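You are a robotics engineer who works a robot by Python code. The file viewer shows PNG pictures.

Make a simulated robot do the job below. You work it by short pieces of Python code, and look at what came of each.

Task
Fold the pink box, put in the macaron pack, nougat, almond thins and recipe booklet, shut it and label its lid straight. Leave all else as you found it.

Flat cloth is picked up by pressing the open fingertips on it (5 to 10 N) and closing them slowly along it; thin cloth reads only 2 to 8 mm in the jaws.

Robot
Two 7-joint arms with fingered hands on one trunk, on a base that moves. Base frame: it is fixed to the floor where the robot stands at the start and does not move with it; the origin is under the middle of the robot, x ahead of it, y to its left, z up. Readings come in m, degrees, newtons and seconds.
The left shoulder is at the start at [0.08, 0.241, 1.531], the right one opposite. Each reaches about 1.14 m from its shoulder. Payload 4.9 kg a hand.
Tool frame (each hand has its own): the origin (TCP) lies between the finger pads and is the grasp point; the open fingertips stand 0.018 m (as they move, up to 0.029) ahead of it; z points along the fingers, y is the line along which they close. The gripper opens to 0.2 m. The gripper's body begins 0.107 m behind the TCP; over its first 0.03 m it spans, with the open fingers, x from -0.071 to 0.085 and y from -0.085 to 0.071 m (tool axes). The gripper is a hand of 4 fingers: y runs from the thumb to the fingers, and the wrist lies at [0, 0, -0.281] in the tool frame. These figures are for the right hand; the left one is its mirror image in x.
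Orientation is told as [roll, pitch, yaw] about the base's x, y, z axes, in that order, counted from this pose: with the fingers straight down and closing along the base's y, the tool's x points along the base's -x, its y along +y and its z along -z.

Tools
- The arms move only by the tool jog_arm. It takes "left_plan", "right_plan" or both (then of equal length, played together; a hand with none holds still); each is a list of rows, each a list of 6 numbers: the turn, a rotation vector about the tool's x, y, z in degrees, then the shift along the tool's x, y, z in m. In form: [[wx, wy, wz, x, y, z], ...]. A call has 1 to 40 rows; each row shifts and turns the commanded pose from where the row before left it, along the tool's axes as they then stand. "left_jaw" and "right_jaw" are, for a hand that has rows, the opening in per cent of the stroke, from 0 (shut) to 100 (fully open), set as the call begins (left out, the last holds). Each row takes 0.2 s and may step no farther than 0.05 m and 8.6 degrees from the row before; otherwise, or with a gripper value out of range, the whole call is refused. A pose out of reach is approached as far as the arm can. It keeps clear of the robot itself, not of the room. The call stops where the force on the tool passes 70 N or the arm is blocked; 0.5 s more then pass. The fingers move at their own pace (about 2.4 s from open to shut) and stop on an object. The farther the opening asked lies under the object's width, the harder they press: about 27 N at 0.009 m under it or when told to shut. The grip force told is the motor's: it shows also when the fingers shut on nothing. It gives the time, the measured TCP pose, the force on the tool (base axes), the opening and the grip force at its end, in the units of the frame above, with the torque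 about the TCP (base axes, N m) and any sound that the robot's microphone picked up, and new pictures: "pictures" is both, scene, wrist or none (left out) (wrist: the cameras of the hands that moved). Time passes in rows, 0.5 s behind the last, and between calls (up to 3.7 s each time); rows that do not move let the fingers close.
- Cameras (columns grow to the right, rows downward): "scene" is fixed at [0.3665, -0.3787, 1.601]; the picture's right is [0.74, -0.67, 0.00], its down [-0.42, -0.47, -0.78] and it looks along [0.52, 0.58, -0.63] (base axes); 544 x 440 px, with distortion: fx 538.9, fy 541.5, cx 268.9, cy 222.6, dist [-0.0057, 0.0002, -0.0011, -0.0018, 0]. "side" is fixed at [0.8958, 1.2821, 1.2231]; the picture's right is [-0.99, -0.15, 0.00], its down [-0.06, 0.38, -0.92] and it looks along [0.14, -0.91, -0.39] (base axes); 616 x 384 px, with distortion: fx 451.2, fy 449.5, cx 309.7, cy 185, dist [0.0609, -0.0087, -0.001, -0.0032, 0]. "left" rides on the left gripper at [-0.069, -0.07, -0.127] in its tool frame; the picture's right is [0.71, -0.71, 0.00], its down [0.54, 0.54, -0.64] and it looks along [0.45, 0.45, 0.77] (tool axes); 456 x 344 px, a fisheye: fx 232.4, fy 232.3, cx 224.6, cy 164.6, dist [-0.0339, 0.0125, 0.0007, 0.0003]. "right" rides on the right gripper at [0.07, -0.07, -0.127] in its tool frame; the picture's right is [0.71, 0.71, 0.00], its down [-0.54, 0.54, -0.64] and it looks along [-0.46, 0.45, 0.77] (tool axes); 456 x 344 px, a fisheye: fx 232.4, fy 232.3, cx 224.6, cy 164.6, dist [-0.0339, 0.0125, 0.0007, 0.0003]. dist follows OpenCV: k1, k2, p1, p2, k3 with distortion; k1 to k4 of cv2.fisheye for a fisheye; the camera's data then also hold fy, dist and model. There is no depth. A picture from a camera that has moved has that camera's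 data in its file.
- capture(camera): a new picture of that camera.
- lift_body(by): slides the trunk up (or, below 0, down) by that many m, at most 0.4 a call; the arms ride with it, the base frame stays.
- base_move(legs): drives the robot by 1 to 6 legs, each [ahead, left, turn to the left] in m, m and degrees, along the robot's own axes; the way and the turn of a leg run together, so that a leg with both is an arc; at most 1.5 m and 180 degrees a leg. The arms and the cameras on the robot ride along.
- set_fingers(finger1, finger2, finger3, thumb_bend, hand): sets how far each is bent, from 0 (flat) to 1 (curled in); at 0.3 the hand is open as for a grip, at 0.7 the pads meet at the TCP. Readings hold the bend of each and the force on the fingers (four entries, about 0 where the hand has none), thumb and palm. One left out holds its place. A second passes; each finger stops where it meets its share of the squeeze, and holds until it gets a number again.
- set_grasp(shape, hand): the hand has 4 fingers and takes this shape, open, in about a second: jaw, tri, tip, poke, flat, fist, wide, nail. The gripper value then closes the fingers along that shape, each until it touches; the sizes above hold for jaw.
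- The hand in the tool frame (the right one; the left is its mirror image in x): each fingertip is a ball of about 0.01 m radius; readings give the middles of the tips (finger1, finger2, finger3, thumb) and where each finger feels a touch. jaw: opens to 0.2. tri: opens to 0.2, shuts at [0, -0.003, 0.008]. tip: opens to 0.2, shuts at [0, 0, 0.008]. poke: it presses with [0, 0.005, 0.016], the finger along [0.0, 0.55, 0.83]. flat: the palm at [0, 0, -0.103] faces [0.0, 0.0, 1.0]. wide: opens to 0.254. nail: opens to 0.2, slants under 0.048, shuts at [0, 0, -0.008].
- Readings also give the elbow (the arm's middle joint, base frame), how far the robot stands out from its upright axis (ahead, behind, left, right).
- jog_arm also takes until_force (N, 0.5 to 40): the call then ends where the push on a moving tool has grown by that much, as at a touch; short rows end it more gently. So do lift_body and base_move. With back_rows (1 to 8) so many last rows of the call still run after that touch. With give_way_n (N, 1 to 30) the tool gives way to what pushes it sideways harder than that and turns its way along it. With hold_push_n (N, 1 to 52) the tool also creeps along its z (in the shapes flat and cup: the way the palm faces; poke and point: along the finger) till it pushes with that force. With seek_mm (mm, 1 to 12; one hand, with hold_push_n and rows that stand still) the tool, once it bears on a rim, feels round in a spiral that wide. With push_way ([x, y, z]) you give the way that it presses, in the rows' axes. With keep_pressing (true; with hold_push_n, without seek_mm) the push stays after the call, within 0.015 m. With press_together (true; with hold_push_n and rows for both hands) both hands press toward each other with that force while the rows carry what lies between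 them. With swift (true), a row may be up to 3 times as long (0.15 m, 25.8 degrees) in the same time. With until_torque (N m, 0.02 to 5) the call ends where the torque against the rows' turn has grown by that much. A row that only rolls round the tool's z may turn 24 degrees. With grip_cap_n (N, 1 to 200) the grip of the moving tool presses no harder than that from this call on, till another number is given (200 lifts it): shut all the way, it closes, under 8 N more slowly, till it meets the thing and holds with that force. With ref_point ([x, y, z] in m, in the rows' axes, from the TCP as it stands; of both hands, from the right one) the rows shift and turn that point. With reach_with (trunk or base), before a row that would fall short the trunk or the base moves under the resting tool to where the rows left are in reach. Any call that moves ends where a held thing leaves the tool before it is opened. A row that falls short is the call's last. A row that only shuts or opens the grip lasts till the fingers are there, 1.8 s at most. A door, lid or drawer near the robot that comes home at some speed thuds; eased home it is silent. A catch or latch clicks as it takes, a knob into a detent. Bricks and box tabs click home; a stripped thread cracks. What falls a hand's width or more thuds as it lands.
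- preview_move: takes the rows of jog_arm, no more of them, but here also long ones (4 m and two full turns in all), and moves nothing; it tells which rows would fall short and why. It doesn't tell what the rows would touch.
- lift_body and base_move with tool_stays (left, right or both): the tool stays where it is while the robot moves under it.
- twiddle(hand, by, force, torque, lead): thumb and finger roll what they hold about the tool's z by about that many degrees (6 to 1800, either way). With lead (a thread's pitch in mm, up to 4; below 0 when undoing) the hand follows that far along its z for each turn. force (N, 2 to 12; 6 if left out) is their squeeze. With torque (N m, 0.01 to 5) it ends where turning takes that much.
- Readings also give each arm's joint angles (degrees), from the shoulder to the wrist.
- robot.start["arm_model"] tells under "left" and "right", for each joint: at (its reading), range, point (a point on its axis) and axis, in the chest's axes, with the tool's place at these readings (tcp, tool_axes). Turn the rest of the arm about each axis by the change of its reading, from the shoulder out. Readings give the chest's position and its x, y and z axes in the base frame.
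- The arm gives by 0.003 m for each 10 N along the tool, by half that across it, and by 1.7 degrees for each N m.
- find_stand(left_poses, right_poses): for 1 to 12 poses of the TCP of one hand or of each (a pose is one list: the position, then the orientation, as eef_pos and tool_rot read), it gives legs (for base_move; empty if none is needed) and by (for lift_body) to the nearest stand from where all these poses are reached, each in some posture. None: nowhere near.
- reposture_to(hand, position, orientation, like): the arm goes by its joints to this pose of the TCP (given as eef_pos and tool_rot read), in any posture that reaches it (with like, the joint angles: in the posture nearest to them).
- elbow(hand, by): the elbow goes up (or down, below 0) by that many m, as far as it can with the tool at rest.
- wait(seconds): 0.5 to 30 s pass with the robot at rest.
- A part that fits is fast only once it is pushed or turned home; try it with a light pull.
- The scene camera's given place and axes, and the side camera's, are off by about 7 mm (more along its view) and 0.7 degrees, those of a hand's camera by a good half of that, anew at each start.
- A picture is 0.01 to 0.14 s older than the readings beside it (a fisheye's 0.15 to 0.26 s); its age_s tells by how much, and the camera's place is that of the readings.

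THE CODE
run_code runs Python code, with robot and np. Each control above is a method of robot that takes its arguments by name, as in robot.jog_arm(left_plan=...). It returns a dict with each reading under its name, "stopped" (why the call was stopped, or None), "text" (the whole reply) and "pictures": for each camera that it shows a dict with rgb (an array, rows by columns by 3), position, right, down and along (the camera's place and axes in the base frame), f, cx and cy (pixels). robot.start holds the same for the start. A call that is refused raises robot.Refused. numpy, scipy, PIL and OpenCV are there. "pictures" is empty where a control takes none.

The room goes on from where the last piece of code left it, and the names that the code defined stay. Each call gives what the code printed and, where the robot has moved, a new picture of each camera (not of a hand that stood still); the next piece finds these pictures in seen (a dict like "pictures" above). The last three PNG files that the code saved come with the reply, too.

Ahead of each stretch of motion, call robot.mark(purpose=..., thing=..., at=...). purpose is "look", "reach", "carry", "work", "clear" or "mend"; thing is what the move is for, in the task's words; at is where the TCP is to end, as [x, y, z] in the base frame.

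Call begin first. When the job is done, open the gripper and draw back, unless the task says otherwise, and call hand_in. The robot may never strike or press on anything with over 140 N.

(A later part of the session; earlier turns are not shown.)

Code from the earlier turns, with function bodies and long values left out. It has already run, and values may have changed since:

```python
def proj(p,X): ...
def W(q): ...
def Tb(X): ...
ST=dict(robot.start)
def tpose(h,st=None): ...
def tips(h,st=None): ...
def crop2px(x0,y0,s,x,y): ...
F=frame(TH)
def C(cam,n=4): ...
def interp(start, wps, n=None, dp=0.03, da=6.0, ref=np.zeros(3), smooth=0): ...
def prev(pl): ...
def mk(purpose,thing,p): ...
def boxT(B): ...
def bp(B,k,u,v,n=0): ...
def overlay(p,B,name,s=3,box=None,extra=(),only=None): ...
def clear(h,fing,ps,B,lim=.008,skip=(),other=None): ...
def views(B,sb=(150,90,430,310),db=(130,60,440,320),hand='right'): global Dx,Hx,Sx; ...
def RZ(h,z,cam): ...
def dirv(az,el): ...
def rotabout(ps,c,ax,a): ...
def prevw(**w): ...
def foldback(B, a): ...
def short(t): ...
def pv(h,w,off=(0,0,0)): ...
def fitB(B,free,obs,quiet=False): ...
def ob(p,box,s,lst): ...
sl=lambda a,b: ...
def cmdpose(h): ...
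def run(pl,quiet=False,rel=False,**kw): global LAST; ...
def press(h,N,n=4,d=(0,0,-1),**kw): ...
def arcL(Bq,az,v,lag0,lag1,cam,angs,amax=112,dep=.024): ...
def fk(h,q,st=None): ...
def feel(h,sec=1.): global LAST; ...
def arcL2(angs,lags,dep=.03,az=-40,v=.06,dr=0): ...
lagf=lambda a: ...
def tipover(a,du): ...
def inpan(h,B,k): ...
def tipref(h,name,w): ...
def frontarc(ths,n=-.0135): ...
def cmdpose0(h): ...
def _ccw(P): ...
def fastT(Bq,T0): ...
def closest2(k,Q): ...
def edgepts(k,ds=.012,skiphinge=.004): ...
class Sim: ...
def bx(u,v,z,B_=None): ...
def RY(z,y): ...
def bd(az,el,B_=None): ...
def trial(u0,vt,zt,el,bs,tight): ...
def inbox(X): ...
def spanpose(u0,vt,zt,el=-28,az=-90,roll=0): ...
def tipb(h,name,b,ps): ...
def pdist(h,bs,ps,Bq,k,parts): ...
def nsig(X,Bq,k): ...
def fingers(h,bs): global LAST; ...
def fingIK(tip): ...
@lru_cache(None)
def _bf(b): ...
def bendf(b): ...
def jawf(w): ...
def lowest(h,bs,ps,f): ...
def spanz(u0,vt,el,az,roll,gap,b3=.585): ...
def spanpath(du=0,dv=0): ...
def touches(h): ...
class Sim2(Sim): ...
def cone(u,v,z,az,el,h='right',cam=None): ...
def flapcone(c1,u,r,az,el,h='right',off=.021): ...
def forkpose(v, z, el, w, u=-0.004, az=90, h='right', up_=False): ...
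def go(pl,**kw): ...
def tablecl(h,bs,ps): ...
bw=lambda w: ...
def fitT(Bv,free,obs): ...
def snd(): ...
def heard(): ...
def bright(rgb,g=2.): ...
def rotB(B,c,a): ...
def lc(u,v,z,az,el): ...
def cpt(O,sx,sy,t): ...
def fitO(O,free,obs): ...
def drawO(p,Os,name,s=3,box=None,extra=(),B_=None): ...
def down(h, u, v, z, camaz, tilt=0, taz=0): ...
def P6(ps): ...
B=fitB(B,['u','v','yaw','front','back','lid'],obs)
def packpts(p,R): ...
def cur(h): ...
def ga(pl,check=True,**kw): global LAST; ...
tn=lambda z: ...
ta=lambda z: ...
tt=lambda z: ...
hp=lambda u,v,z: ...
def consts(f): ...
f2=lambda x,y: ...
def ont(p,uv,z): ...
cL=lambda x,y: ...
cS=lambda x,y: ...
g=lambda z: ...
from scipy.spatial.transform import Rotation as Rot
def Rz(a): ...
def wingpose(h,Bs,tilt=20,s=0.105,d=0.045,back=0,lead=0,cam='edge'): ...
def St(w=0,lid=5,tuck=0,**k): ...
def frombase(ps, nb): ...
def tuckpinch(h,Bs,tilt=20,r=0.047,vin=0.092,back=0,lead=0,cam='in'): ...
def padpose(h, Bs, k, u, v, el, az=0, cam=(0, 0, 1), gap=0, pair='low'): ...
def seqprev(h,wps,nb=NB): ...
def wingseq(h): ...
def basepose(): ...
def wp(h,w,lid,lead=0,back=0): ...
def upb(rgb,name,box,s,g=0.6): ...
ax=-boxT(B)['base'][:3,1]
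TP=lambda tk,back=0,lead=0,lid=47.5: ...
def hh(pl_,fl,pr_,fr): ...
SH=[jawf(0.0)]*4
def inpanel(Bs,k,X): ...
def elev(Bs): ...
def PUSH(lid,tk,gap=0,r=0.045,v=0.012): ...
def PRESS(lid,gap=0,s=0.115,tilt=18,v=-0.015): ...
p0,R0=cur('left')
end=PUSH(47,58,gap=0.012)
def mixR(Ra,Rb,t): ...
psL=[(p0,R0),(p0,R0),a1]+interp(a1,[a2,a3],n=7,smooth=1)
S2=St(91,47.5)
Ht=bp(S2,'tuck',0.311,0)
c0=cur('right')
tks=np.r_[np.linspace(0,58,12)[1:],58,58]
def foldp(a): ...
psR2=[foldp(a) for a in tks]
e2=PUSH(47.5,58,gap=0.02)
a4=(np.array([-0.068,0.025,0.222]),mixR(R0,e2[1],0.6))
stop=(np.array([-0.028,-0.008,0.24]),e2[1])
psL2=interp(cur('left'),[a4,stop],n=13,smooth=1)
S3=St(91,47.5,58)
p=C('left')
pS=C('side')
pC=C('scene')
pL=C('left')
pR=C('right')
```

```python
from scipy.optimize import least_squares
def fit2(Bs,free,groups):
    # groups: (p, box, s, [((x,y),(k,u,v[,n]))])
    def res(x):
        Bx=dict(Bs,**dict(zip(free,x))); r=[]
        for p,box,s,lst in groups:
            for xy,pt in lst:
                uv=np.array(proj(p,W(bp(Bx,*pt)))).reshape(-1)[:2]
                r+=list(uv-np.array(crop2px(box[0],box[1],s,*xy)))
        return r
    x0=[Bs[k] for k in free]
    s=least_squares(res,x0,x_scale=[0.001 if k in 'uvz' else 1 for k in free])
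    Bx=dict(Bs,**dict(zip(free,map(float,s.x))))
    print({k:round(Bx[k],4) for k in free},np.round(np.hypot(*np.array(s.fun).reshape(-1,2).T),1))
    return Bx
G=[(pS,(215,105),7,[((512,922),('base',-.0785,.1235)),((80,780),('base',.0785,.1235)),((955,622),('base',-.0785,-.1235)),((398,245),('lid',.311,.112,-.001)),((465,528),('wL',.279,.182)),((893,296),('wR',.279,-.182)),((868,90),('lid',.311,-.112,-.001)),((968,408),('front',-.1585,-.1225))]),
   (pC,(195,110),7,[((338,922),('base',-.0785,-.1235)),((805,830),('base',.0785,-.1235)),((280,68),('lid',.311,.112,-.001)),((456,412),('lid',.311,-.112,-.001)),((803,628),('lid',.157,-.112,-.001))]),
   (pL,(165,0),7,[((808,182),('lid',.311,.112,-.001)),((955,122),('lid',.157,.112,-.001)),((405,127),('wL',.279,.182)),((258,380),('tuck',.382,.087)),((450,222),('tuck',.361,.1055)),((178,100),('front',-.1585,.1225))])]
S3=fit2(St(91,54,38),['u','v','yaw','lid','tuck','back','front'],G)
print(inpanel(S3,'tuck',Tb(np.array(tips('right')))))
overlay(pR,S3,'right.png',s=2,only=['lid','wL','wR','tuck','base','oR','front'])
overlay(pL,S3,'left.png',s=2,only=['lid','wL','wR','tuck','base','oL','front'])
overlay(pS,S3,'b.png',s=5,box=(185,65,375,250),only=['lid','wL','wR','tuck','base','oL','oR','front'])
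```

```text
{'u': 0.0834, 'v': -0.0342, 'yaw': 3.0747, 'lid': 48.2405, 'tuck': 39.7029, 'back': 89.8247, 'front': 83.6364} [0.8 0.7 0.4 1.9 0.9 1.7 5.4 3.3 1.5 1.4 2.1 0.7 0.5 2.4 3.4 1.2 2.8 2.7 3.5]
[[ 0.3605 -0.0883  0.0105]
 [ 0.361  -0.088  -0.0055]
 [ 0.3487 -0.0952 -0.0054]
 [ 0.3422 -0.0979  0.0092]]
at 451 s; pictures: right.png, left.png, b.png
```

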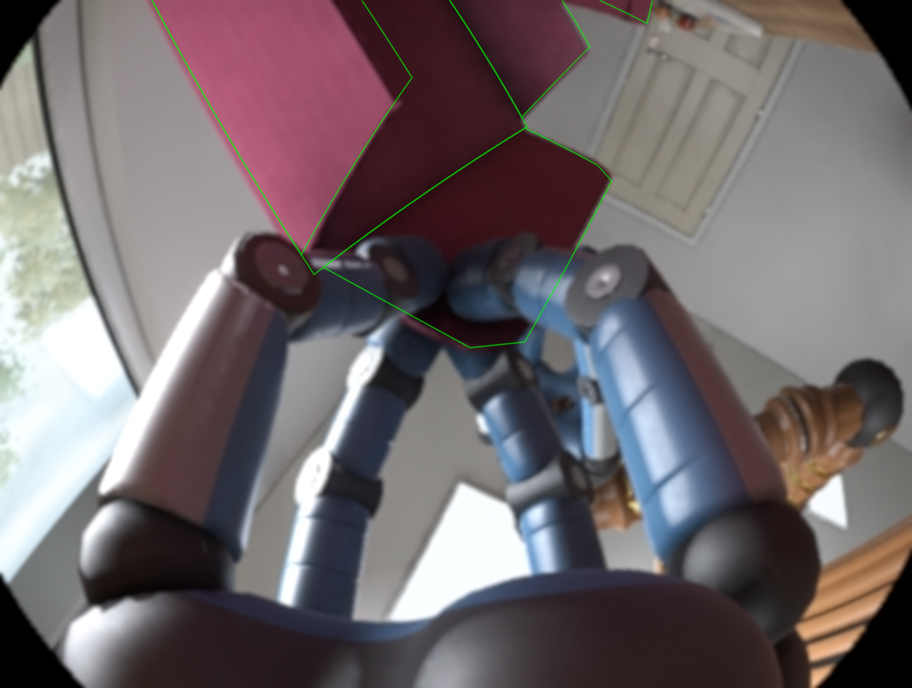

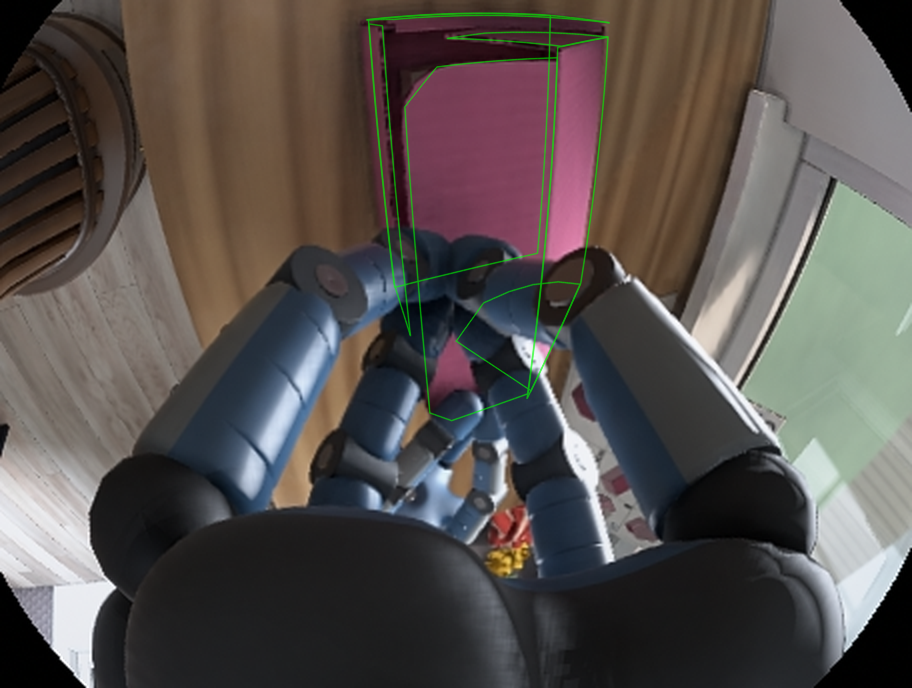

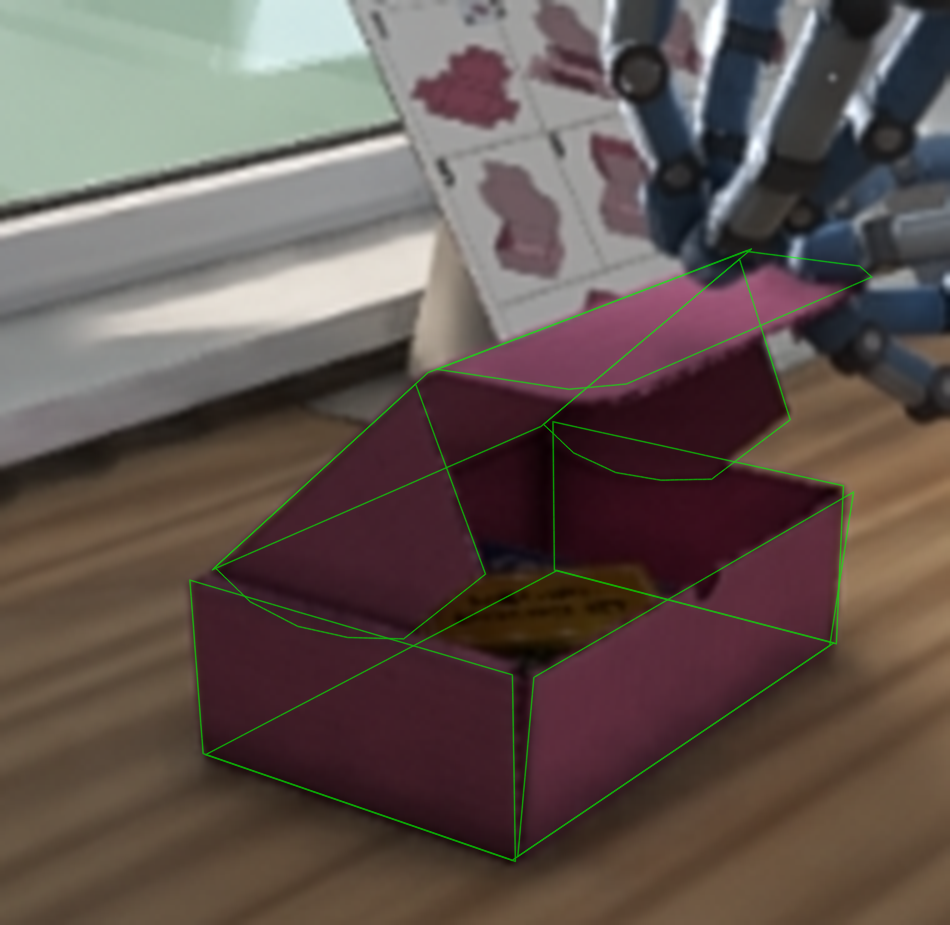

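```python
B.update(u=0.0818,v=-0.0345,yaw=2.8,back=88.0,front=86.5)
S3=St(91,50.7,43)
ax=-boxT(B)['base'][:3,1]; vb=-ax
print(inpanel(S3,'tuck',Tb(np.array(tips('right')))))
H=bp(S3,'lid',0.157,0); Ht=bp(S3,'tuck',0.311,0); c0=cur('right')
def fold2(d,dl): return rotabout(rotabout(c0,Ht,ax,d),H,ax,dl)
for d in [0,10,15,20,25,30]:
    Bs=St(91,50.7-5,43+d); q=fold2(d,-5)
    print(d,clear('right',[jawf(0.006)]*4,q,Bs,lim=0.012,skip=('tuck',)),'| open',clear('right',[jawf(0.024)]*4,q,Bs,lim=0.004,skip=('tuck',)))
print(prev({'right':[fold2(d,-d/5) for d in np.linspace(0,25,6)[1:]]})[:100])
overlay(pR,S3,'right.png',s=2,only=['lid','wL','wR','tuck','base','oR','front'])
upb(pR['rgb'],'r2.png',(100,20,320,200),4,0.7)
```

```text
[[ 0.3604 -0.0885  0.0058]
 [ 0.3598 -0.0882 -0.0102]
 [ 0.3475 -0.0954 -0.0093]
 [ 0.342  -0.098   0.0057]]
0 [] | open []
10 ['th1-wR(out) 10', 'th2-wR(out) 10'] | open ['th1-wR(out) 2', 'th2-wR(out) 2']
15 ['th1-wR(out) 7', 'th2-wR(out) 7'] | open ['th1-wR(out) -0', 'th2-wR(out) -0']
20 ['th1-wR(out) 5', 'th2-wR(out) 5'] | open ['th1-wR(out) -2', 'th2-wR(out) -2']
25 ['th1-wR(out) 3', 'th2-wR(out) 3'] | open ['th1-wR(out) -3', 'th2-wR(out) -4']
30 ['th1-wR(out) 0', 'th2-wR(out) 0'] | open ['th1-wR(out) -4', 'th2-wR(out) -6']
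every row is in reach
right fingertips at the last pose, as now bent (base frame): [[0.959, 0.354, 0
at 451 s; pictures: scene, side, right.png, r2.png
```

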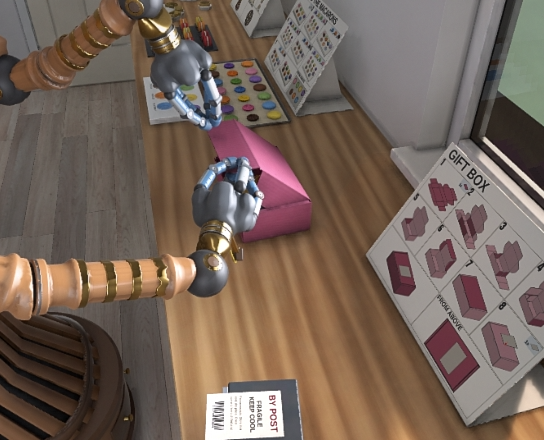

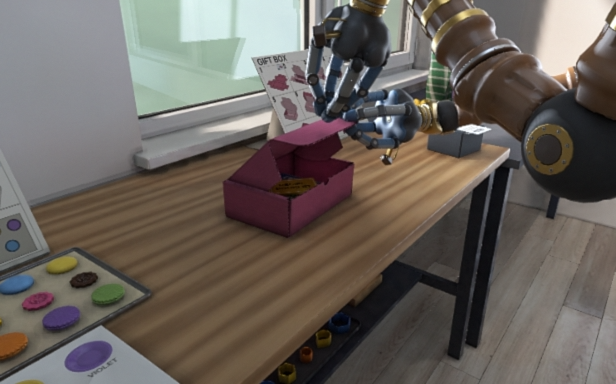

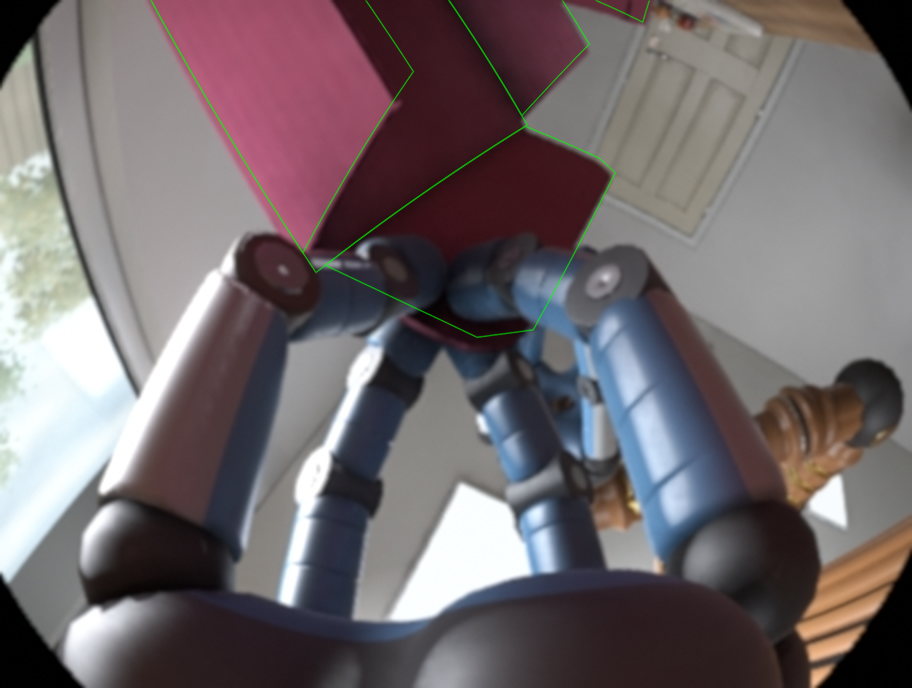

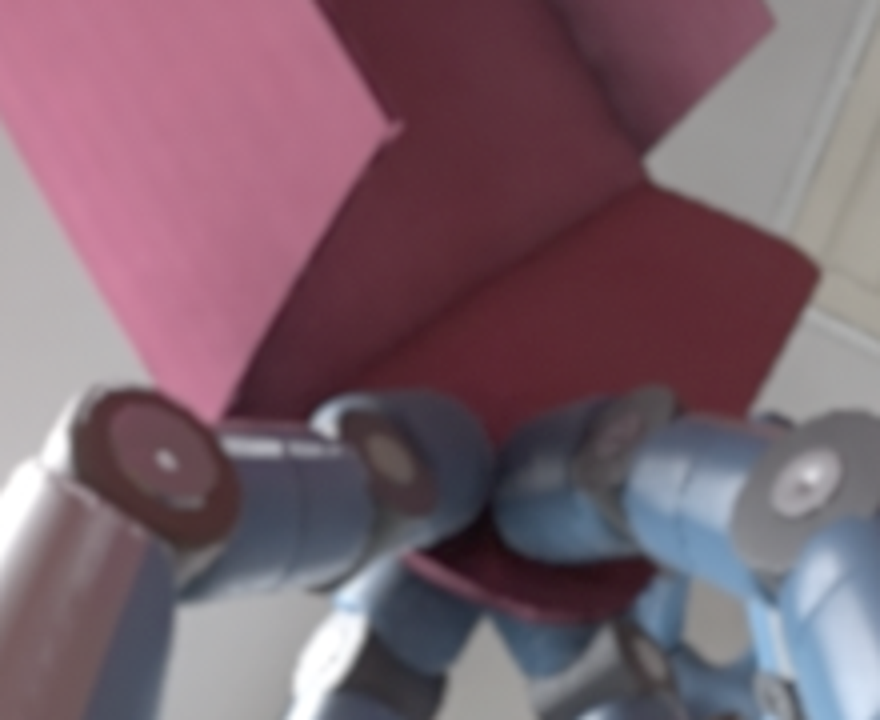

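```python
ds=np.r_[np.linspace(0,22,7)[1:],22]
psR=[fold2(d,-5*min(1,d/15)) for d in ds]
e2=PUSH(45.7,63,gap=0.012)
psL=interp(cur('left'),[e2],n=7)
for p,q,d in zip(psL,psR,ds): print(clear('left',SH,p,St(91,50.7-5*min(1,d/15),41+d-5),lim=0.012),hh(p,SH,q,SH))
mk('work','lid of the pink box (tuck flap)',psR[-1][0])
ga({'left':psL,'right':psR})
S4=St(91,45.7,63)
print(inpanel(S4,'tuck',Tb(np.array(tips('right')))))
pS=C('side');pC=C('scene');pL=C('left');pR=C('right')
overlay(pR,S4,'right.png',s=2,only=['lid','wL','wR','tuck','base','oR','front'])
overlay(pL,S4,'left.png',s=2,only=['lid','wL','wR','tuck','base','oL','front'])
overlay(pS,S4,'b.png',s=5,box=(185,65,375,250),only=['lid','wL','wR','tuck','base','oL','oR','front'])
```

```text
[] (92, np.str_('f32'), np.str_('f22'))
[] (88, np.str_('f32'), np.str_('f22'))
[] (83, np.str_('f22'), np.str_('f22'))
[] (78, np.str_('f22'), np.str_('f22'))
[] (74, np.str_('f21'), np.str_('f22'))
[] (69, np.str_('f21'), np.str_('f22'))
['f12-tuck(out) 8', 'f22-tuck(out) 8'] (64, np.str_('f21'), np.str_('f22'))
t 452.5 left p [ 0.0096 -0.0253  0.2122] err [-0.8  0.7 -0.5] 0.3 F [ 0.4 -0.1 -0.1] w 0.0001 ff [0.1, 0.0, 0.1, 0.0, 0.0, 0.1] q [-14.1, 10.4, -16.3, 109.5, -11.7, -95.4, -105.3]
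t 452.5 right p [ 0.0195 -0.1347  0.1808] err [1.3 0.4 0.4] 0.7 F [-0.9  0.3 -0.2] w 0.0124 ff [12.6, 42.1, 40.5, 0.1, 35.4, 0.0] q [64.0, 25.6, -86.8, 60.5, -35.0, 69.6, -17.2]
[[ 0.3563 -0.0892  0.0071]
 [ 0.3569 -0.0868 -0.0086]
 [ 0.3452 -0.0948 -0.0093]
 [ 0.3381 -0.0964  0.0053]]
at 452 s; pictures: scene, right, left, side, right.png, left.png, b.png
```

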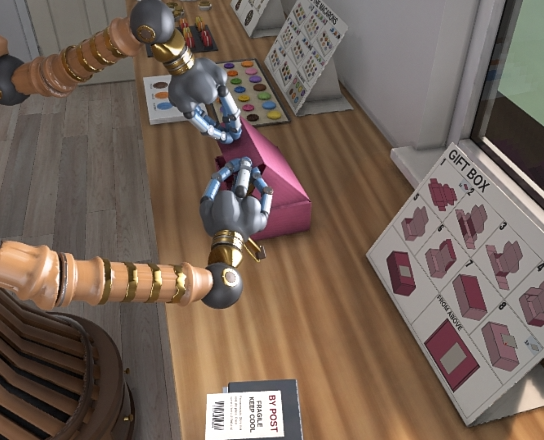

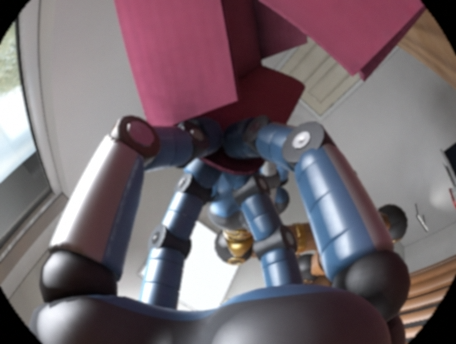

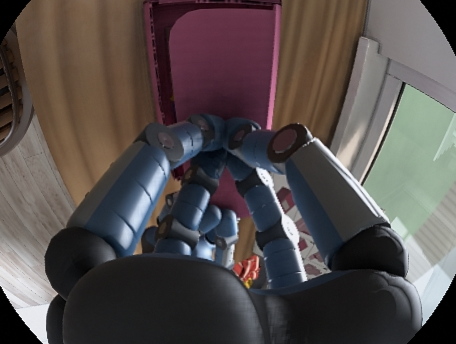

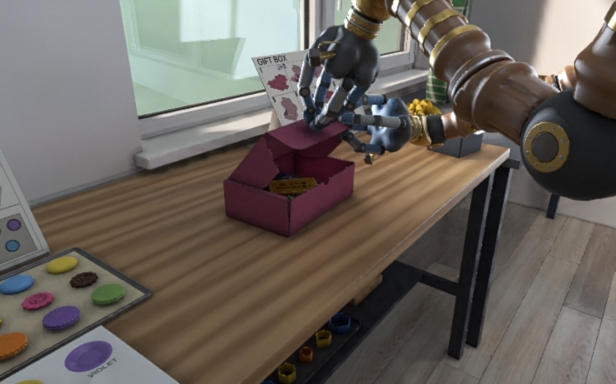

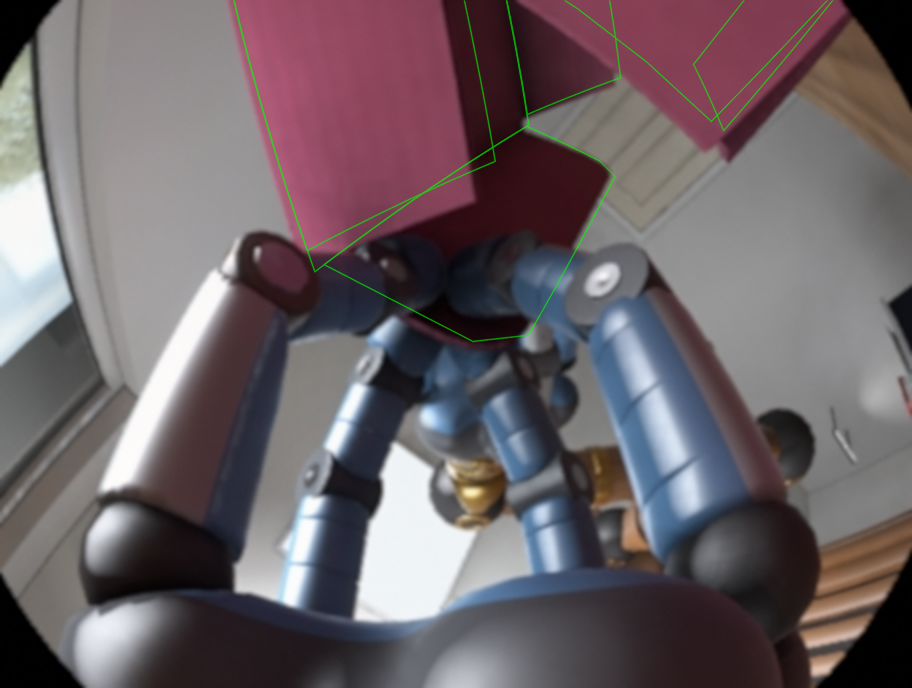

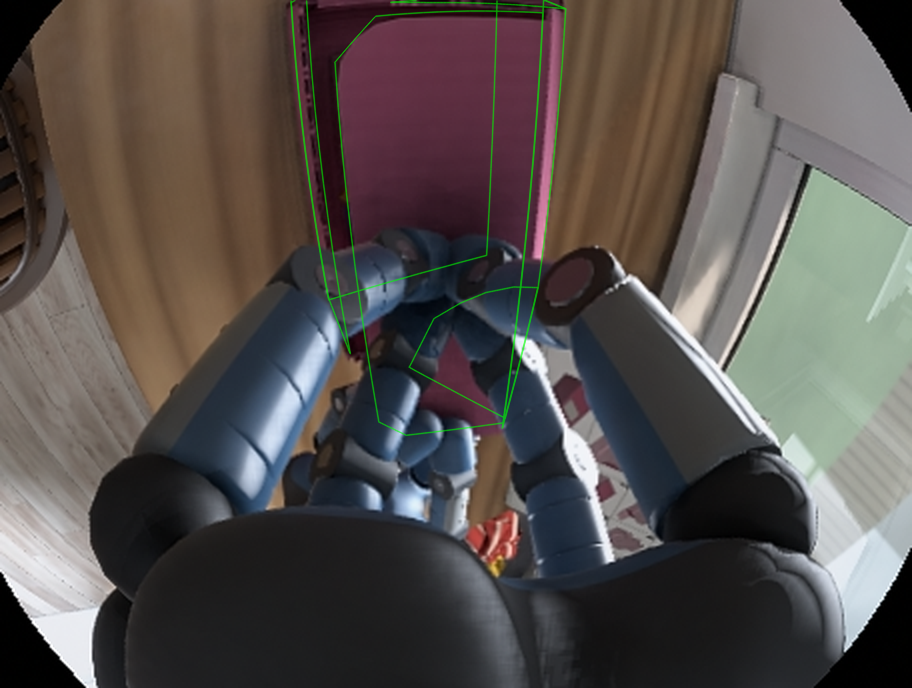

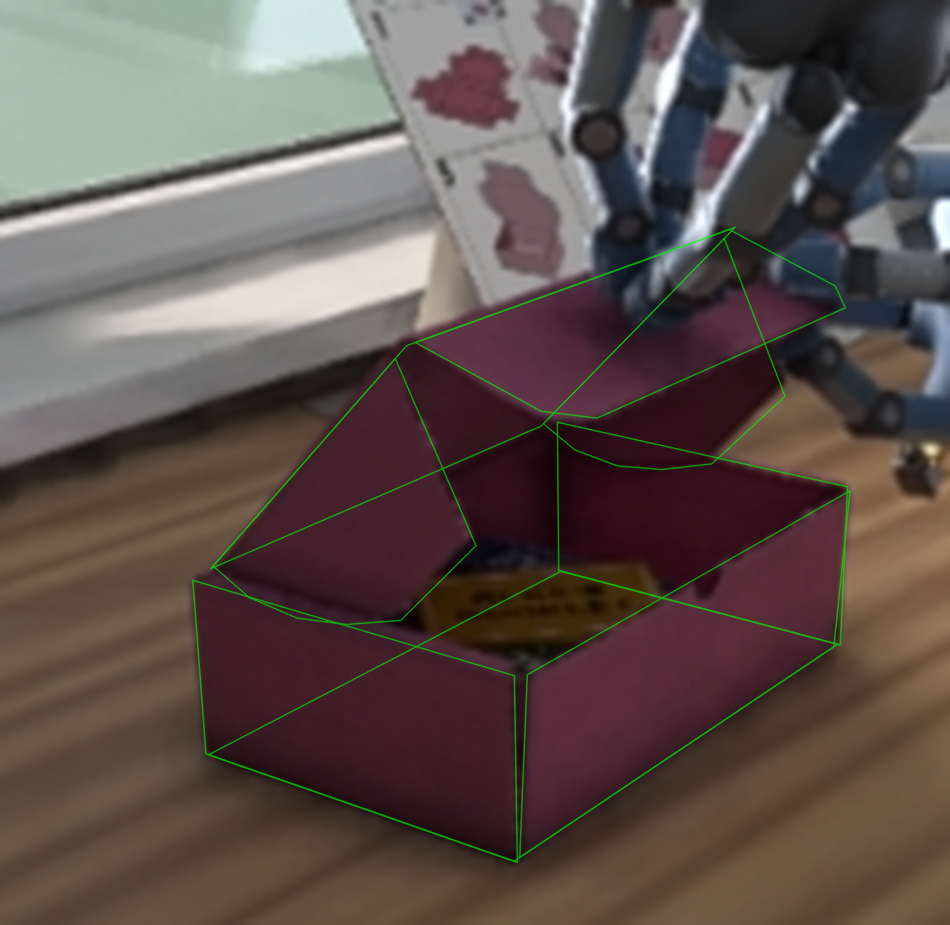

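```python
t=PUSH(45.7,64,gap=-0.003)
mk('work','lid of the pink box (tuck flap)',t[0])
ga({'left':interp(cur('left'),[t],n=4)},until_force=3)
print(inpanel(S4,'tuck',Tb(np.array(tips('left')))))
c0=cur('right'); td=boxT(S4)['tuck'][:3,0]
tipc=c0[0]+c0[1]@np.array([0,0,0.008])
q1=rotabout(c0,tipc,ax,-8); q1=(q1[0]+0.004*td,q1[1])
q2=rotabout(c0,tipc,ax,-16); q2=(q2[0]+0.006*td-0.02*q2[1][:,2],q2[1])
q3=(q2[0]-0.03*q2[1][:,2]+np.array([0,0,0.004]),q2[1])
for q in [q1,q2,q3]: print(clear('right',[jawf(0.02)]*4,q,S4,lim=0.008,skip=('tuck',)))
```

```text
>> ["stopped in row 4 (left hand): the force on the tool changed by as much as was asked; the commanded pose now lies on the row's line, as far along as the tool got"]
t 453.9 left p [ 0.0123 -0.0246  0.2018] err [-2.3  1.1  4.2] 0.6 F [-0.1  1.   0.4] w 0.0001 ff [0.0, 0.0, 0.1, 0.0, 0.0, 0.1] q [-13.9, 9.7, -16.3, 108.5, -12.1, -93.3, -105.2]
[[ 0.3554  0.0202 -0.0129]
 [ 0.3536  0.0061 -0.0131]
 [ 0.3406  0.0051 -0.0156]
 [ 0.3425  0.0186 -0.0152]]
['th1-wR(out) 1', 'th2-wR(out) 1']
[]
[]
at 454 s; pictures: scene, left, side
```

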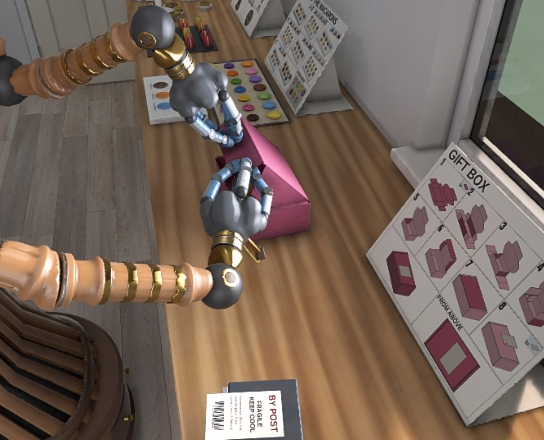

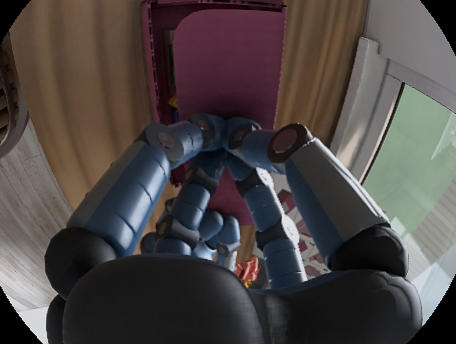

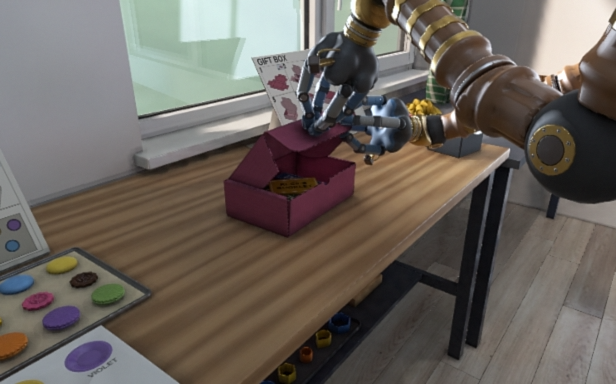

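```python
mk('reach','lid of the pink box',PRESS(48)[0])
pre=PRESS(47,gap=0.03)
mid=(np.array([0.045,-0.195,0.235]),mixR(q3[1],pre[1],0.45))
mid2=(np.array([0.10,-0.11,0.225]),mixR(q3[1],pre[1],0.85))
ps=[q1,q1,q2,q3]+interp(q3,[mid,mid2,pre],n=18,smooth=1)
print(np.degrees(Rot.from_matrix(q3[1].T@pre[1]).magnitude()))
for p in ps[3:]: print(clear('right',[jawf(0.02)]*4,p,S4,lim=0.015),hh(tpose('left'),SH,p,[jawf(0.02)]*4)[0],end='; ')
print(prev({'right':ps})[:200])
for cam in [(0,-1,0),(1,0,0),(-1,0,0),(0,1,0)]:
    R_=RZ('right',pre[1][:,2],cam); print(cam,np.degrees(Rot.from_matrix(q3[1].T@R_).magnitude()))
```

```text
88.36069669349014
[] 92; [] 92; [] 94; [] 96; [] 98; [] 100; [] 99; [] 99; [] 97; [] 89; [] 79; [] 69; ['f12-lid(out) 12', 'f12-tuck(out) 13'] 58; ['f12-lid(out) 12', 'f12-tuck(out) 12'] 50; ['f12-lid(out) 14', 'f12-tuck(out) 14'] 44; [] 40; [] 40; [] 48; [] 59; every row is in reach
right fingertips at the last pose, as now bent (base frame): [[1.075, 0.367, 0.994], [1.085, 0.379, 0.994], [1.095, 0.372, 0.991], [1.091, 0.357, 0.987]]
(0, -1, 0) 88.36069669349014
(1, 0, 0) 112.18667122388078
(-1, 0, 0) 125.03971508892192
(0, 1, 0) 168.63066698910185
at 454 s; pictures: scene, side
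```

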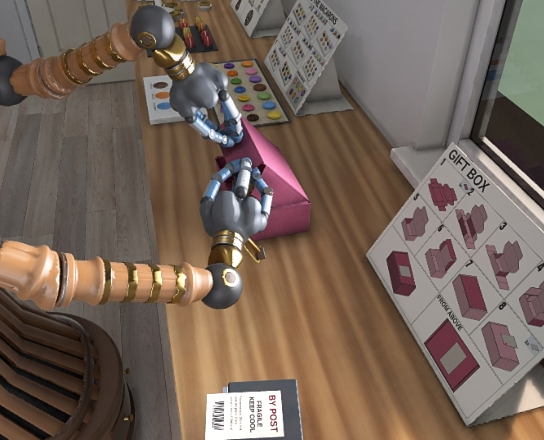

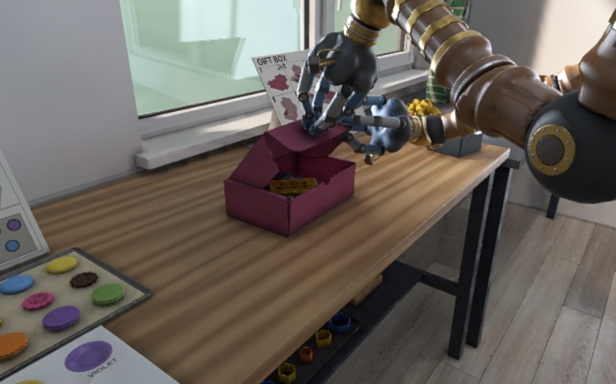

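```python
ga({'right':[q1,q1,q2,q3]},right_jaw=10)
print(tpose('left')[0],F@np.array(ST['left_force']),ST['left_finger forces'])
print(inpanel(S4,'tuck',Tb(np.array(tips('left')))))
pS=C('side');pC=C('scene');pL=C('left');pR=C('right')
overlay(pR,S4,'right.png',s=2,only=['lid','wL','wR','tuck','base','oR','front'])
overlay(pL,S4,'left.png',s=2,only=['lid','wL','wR','tuck','base','oL','front'])
overlay(pS,S4,'b.png',s=5,box=(185,65,375,250),only=['lid','wL','wR','tuck','base','oL','oR','front'])
```

```text
t 455.2 right p [-0.0087 -0.1817  0.1784] err [-1.4 -0.6  0.5] 0.7 F [0.  0.1 0.4] w 0.0195 ff [0.0, 0.0, 0.0, 0.0, 0.0, 0.1] q [81.7, 28.9, -101.4, 71.6, -39.3, 62.9, 3.0]
[ 0.0111 -0.024   0.2036] [-2.6069 -0.8626  4.2   ] [0.0, 0.0, 0.1, 0.1, 0.0, 0.0]
[[ 0.356   0.0209 -0.015 ]
 [ 0.3541  0.0067 -0.0151]
 [ 0.3412  0.0058 -0.0176]
 [ 0.343   0.0193 -0.0173]]
at 455 s; pictures: scene, right, side, right.png, left.png, b.png
```

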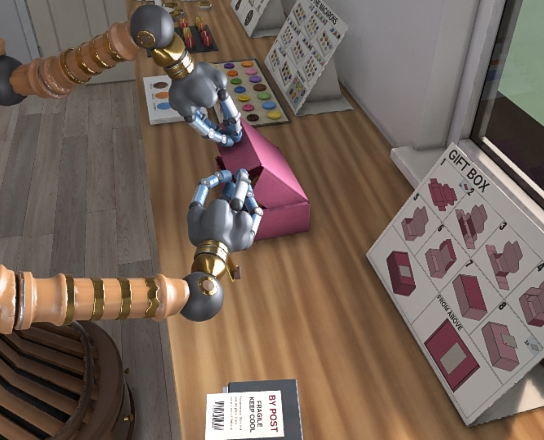

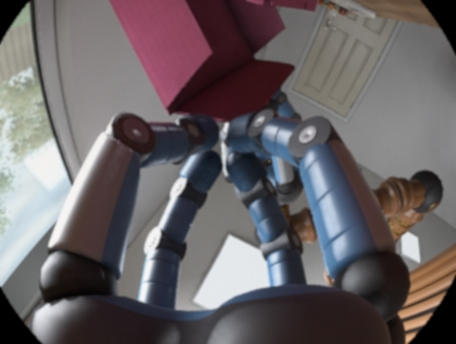

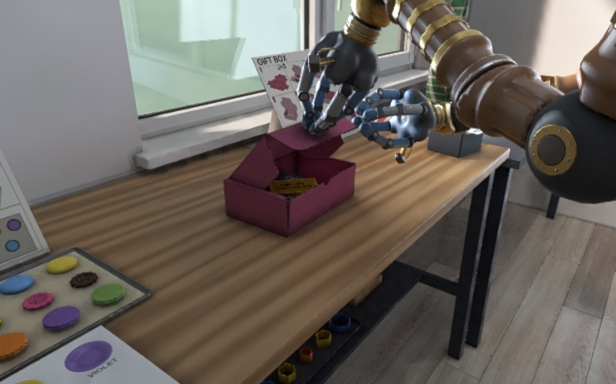

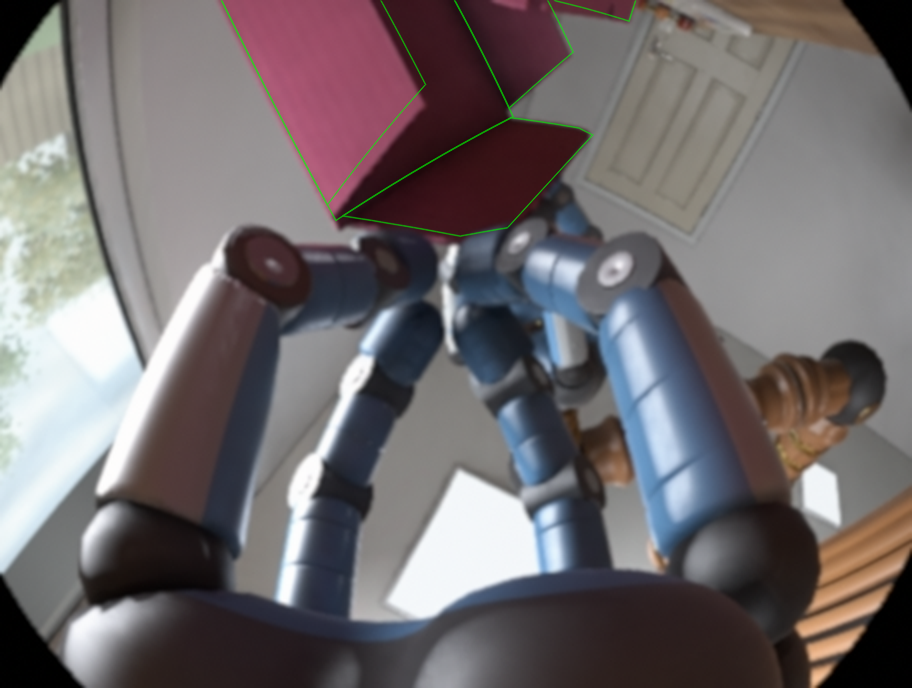

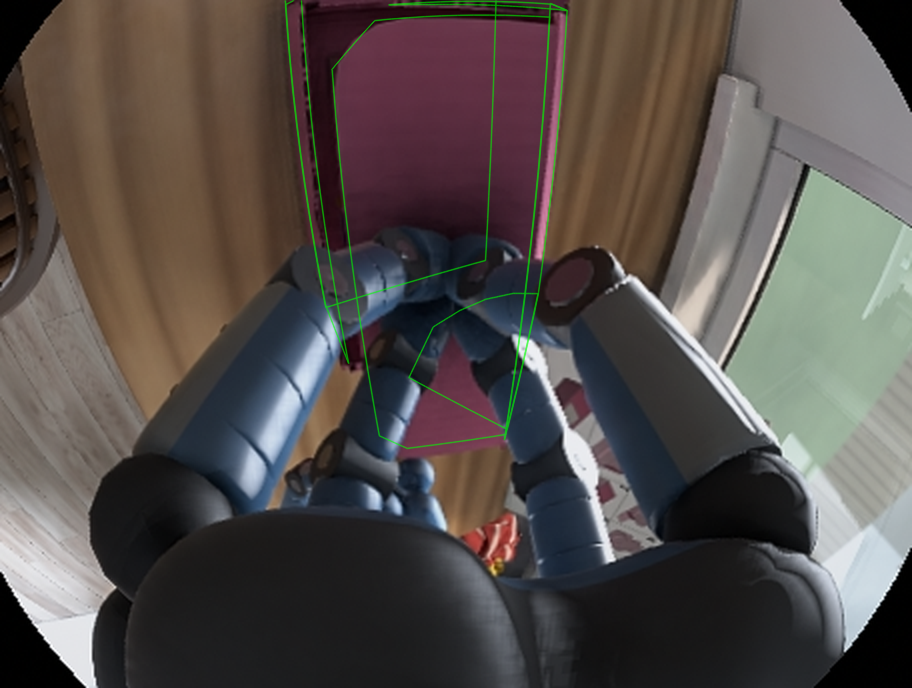

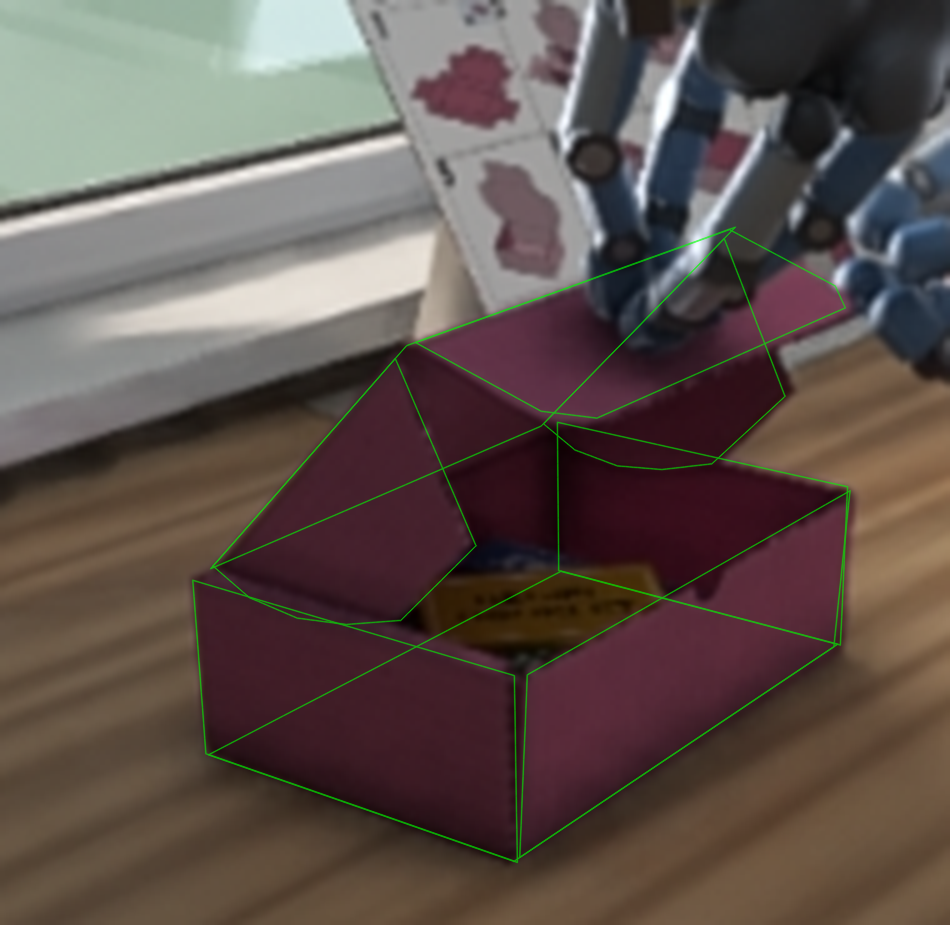

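```python
B.update(u=0.081,yaw=2.4)
pre=PRESS(49.5,gap=0.012)
psR=interp(cur('right'),[mid,mid2,(pre[0]+np.array([0.012,-0.008,0.014]),pre[1]),pre],n=18,smooth=1)
sts=[(45.7+(49.5-45.7)*f,63+19*f) for f in np.clip(np.linspace(0,1.5,19)[1:],0,1)]
psL=[PUSH(l,t,gap=0.0) for l,t in sts]
for p,q,(l,t) in zip(psL,psR,sts): print(clear('right',[jawf(0.01)]*4,q,St(91,l,t),lim=0.010),hh(p,SH,q,SH)[0],end='; ')
ga({'left':psL,'right':psR},right_jaw=0)
S5=St(91,49.5,82)
print(inpanel(S5,'tuck',Tb(np.array(tips('left')))))
pS=C('side');pC=C('scene');pL=C('left');pR=C('right')
overlay(pR,S5,'right.png',s=2,only=['lid','wL','wR','tuck','base','oR','front'])
overlay(pL,S5,'left.png',s=2,only=['lid','wL','wR','tuck','base','oL','front'])
overlay(pS,S5,'b.png',s=5,box=(185,65,375,250),only=['lid','wL','wR','tuck','base','oL','oR','front'])
```

```text
[] 97; [] 99; [] 101; [] 101; [] 101; [] 102; [] 103; [] 102; [] 97; [] 91; [] 85; [] 82; [] 78; [] 77; [] 76; [] 73; [] 69; [] 58; t 459.6 left p [ 0.0045 -0.0265  0.1773] err [-0.7 -0.8  0.6] 0.2 F [-1.6 -0.4  3.7] w 0.0001 ff [0.0, 0.0, 0.1, 0.1, 0.0, 0.0] q [-15.3, -3.5, -18.8, 109.8, -31.2, -64.9, -96.8]
t 459.6 right p [ 0.1075 -0.0524  0.1817] err [ 0.3 -1.2 -0.5] 0.3 F [ 0.2 -0.7  0.7] w 0.0 ff [0.0, 0.0, 0.0, 0.0, 0.0, 0.1] q [13.9, 81.5, -120.3, 55.6, -53.9, 62.1, 76.3]
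[[ 0.3544  0.0182 -0.013 ]
 [ 0.3526  0.004  -0.013 ]
 [ 0.3397  0.003  -0.0154]
 [ 0.3414  0.0166 -0.0151]]
at 460 s; pictures: scene, right, left, side, right.png, left.png, b.png
```

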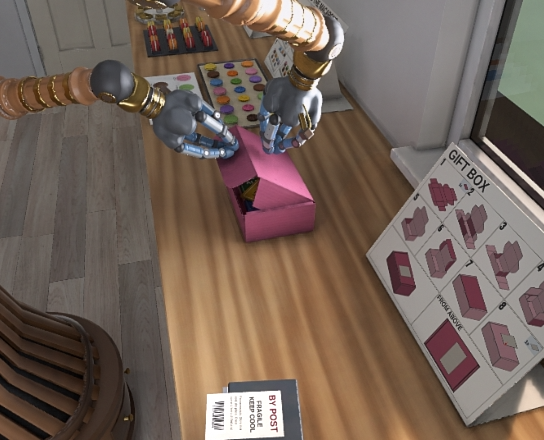

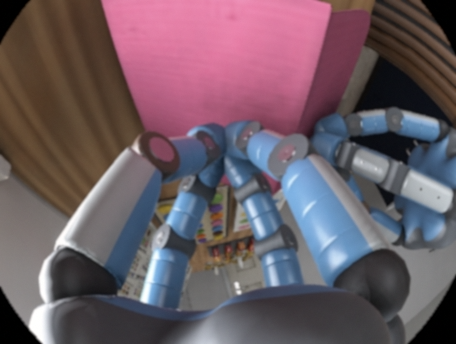

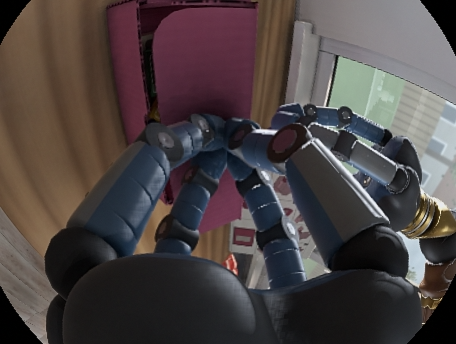

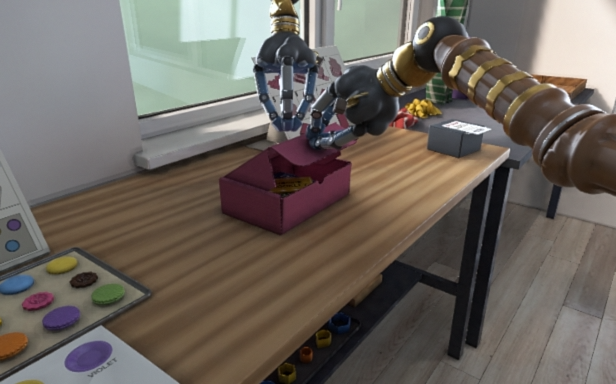

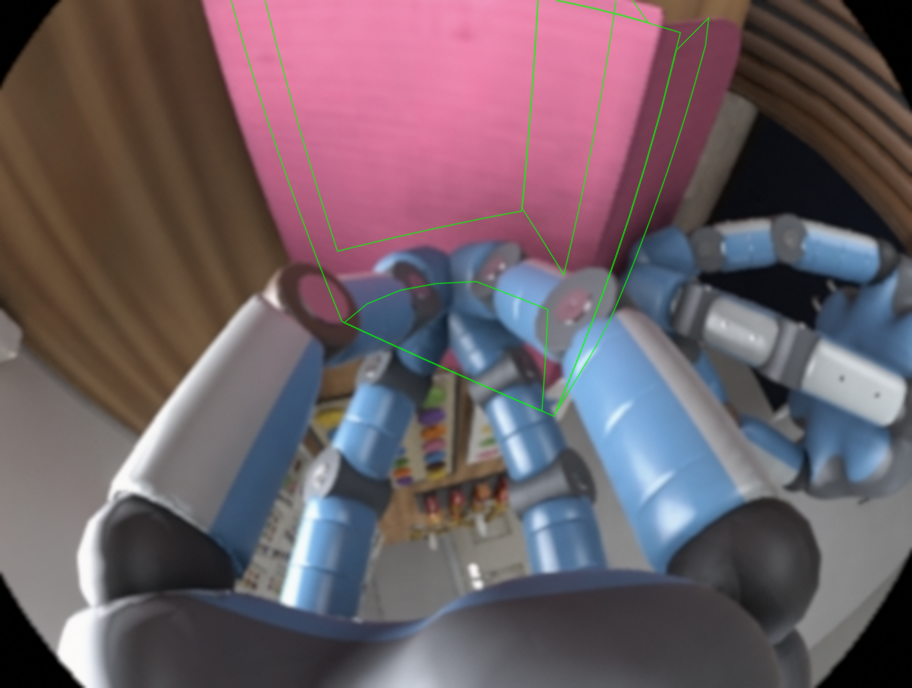

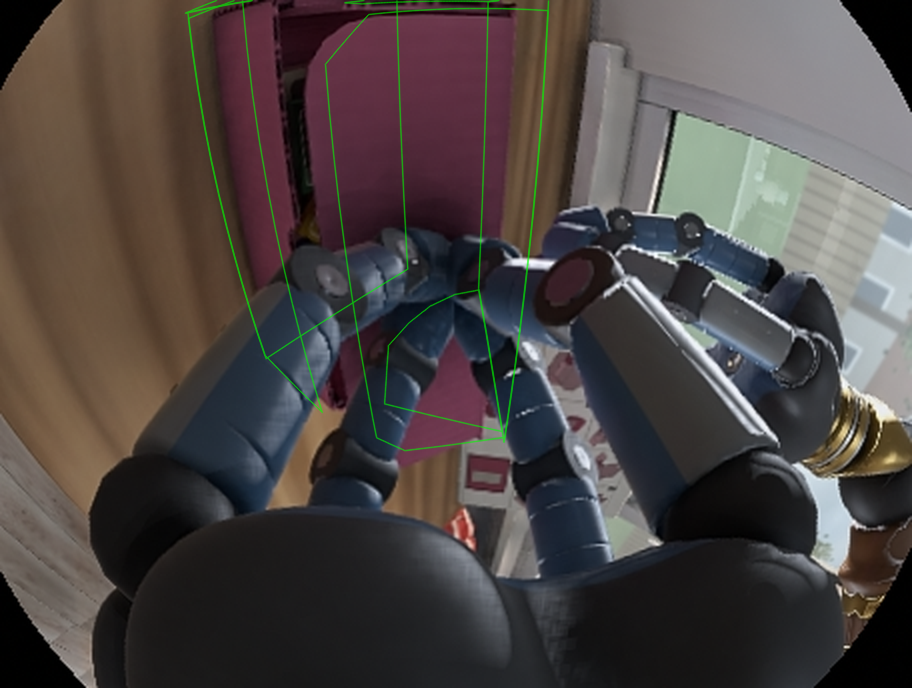

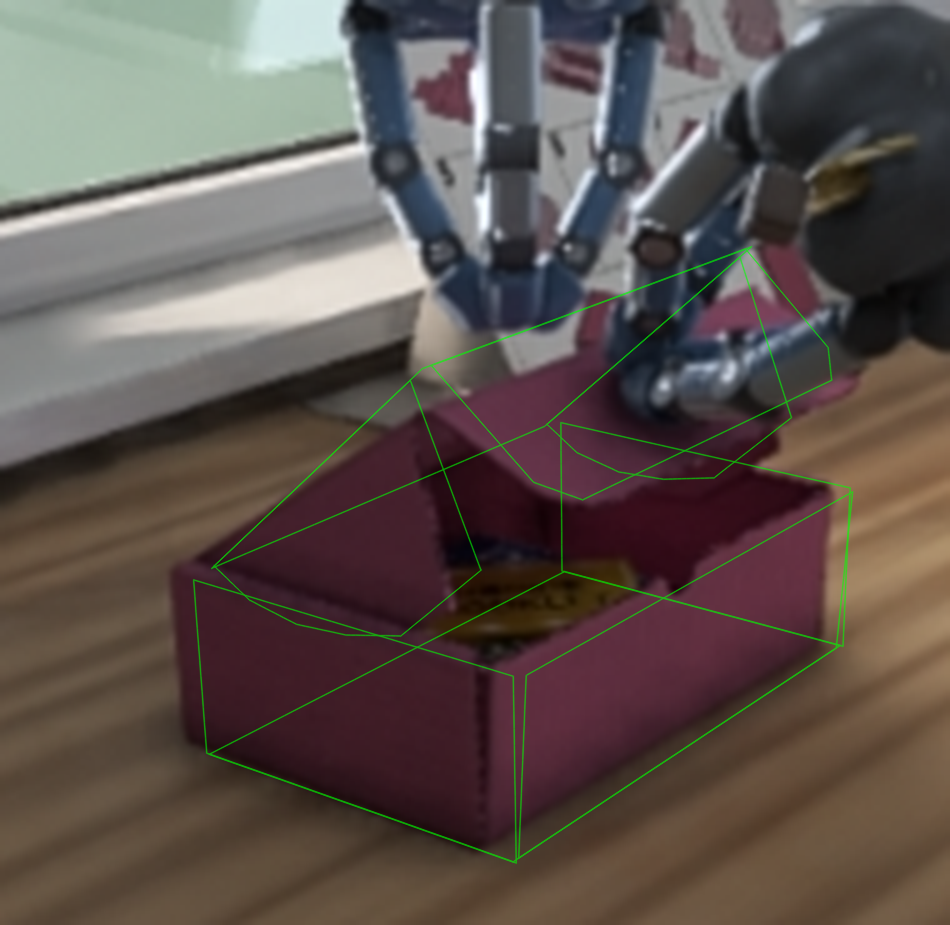

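```python
upb(pS['rgb'],'b.png',(210,105,360,245),7,0.7)
upb(pC['rgb'],'a.png',(200,110,330,250),7,0.9)
upb(pL['rgb'],'left.png',(95,0,275,130),6,0.8)
```

```text
at 460 s; pictures: b.png, a.png, left.png
```

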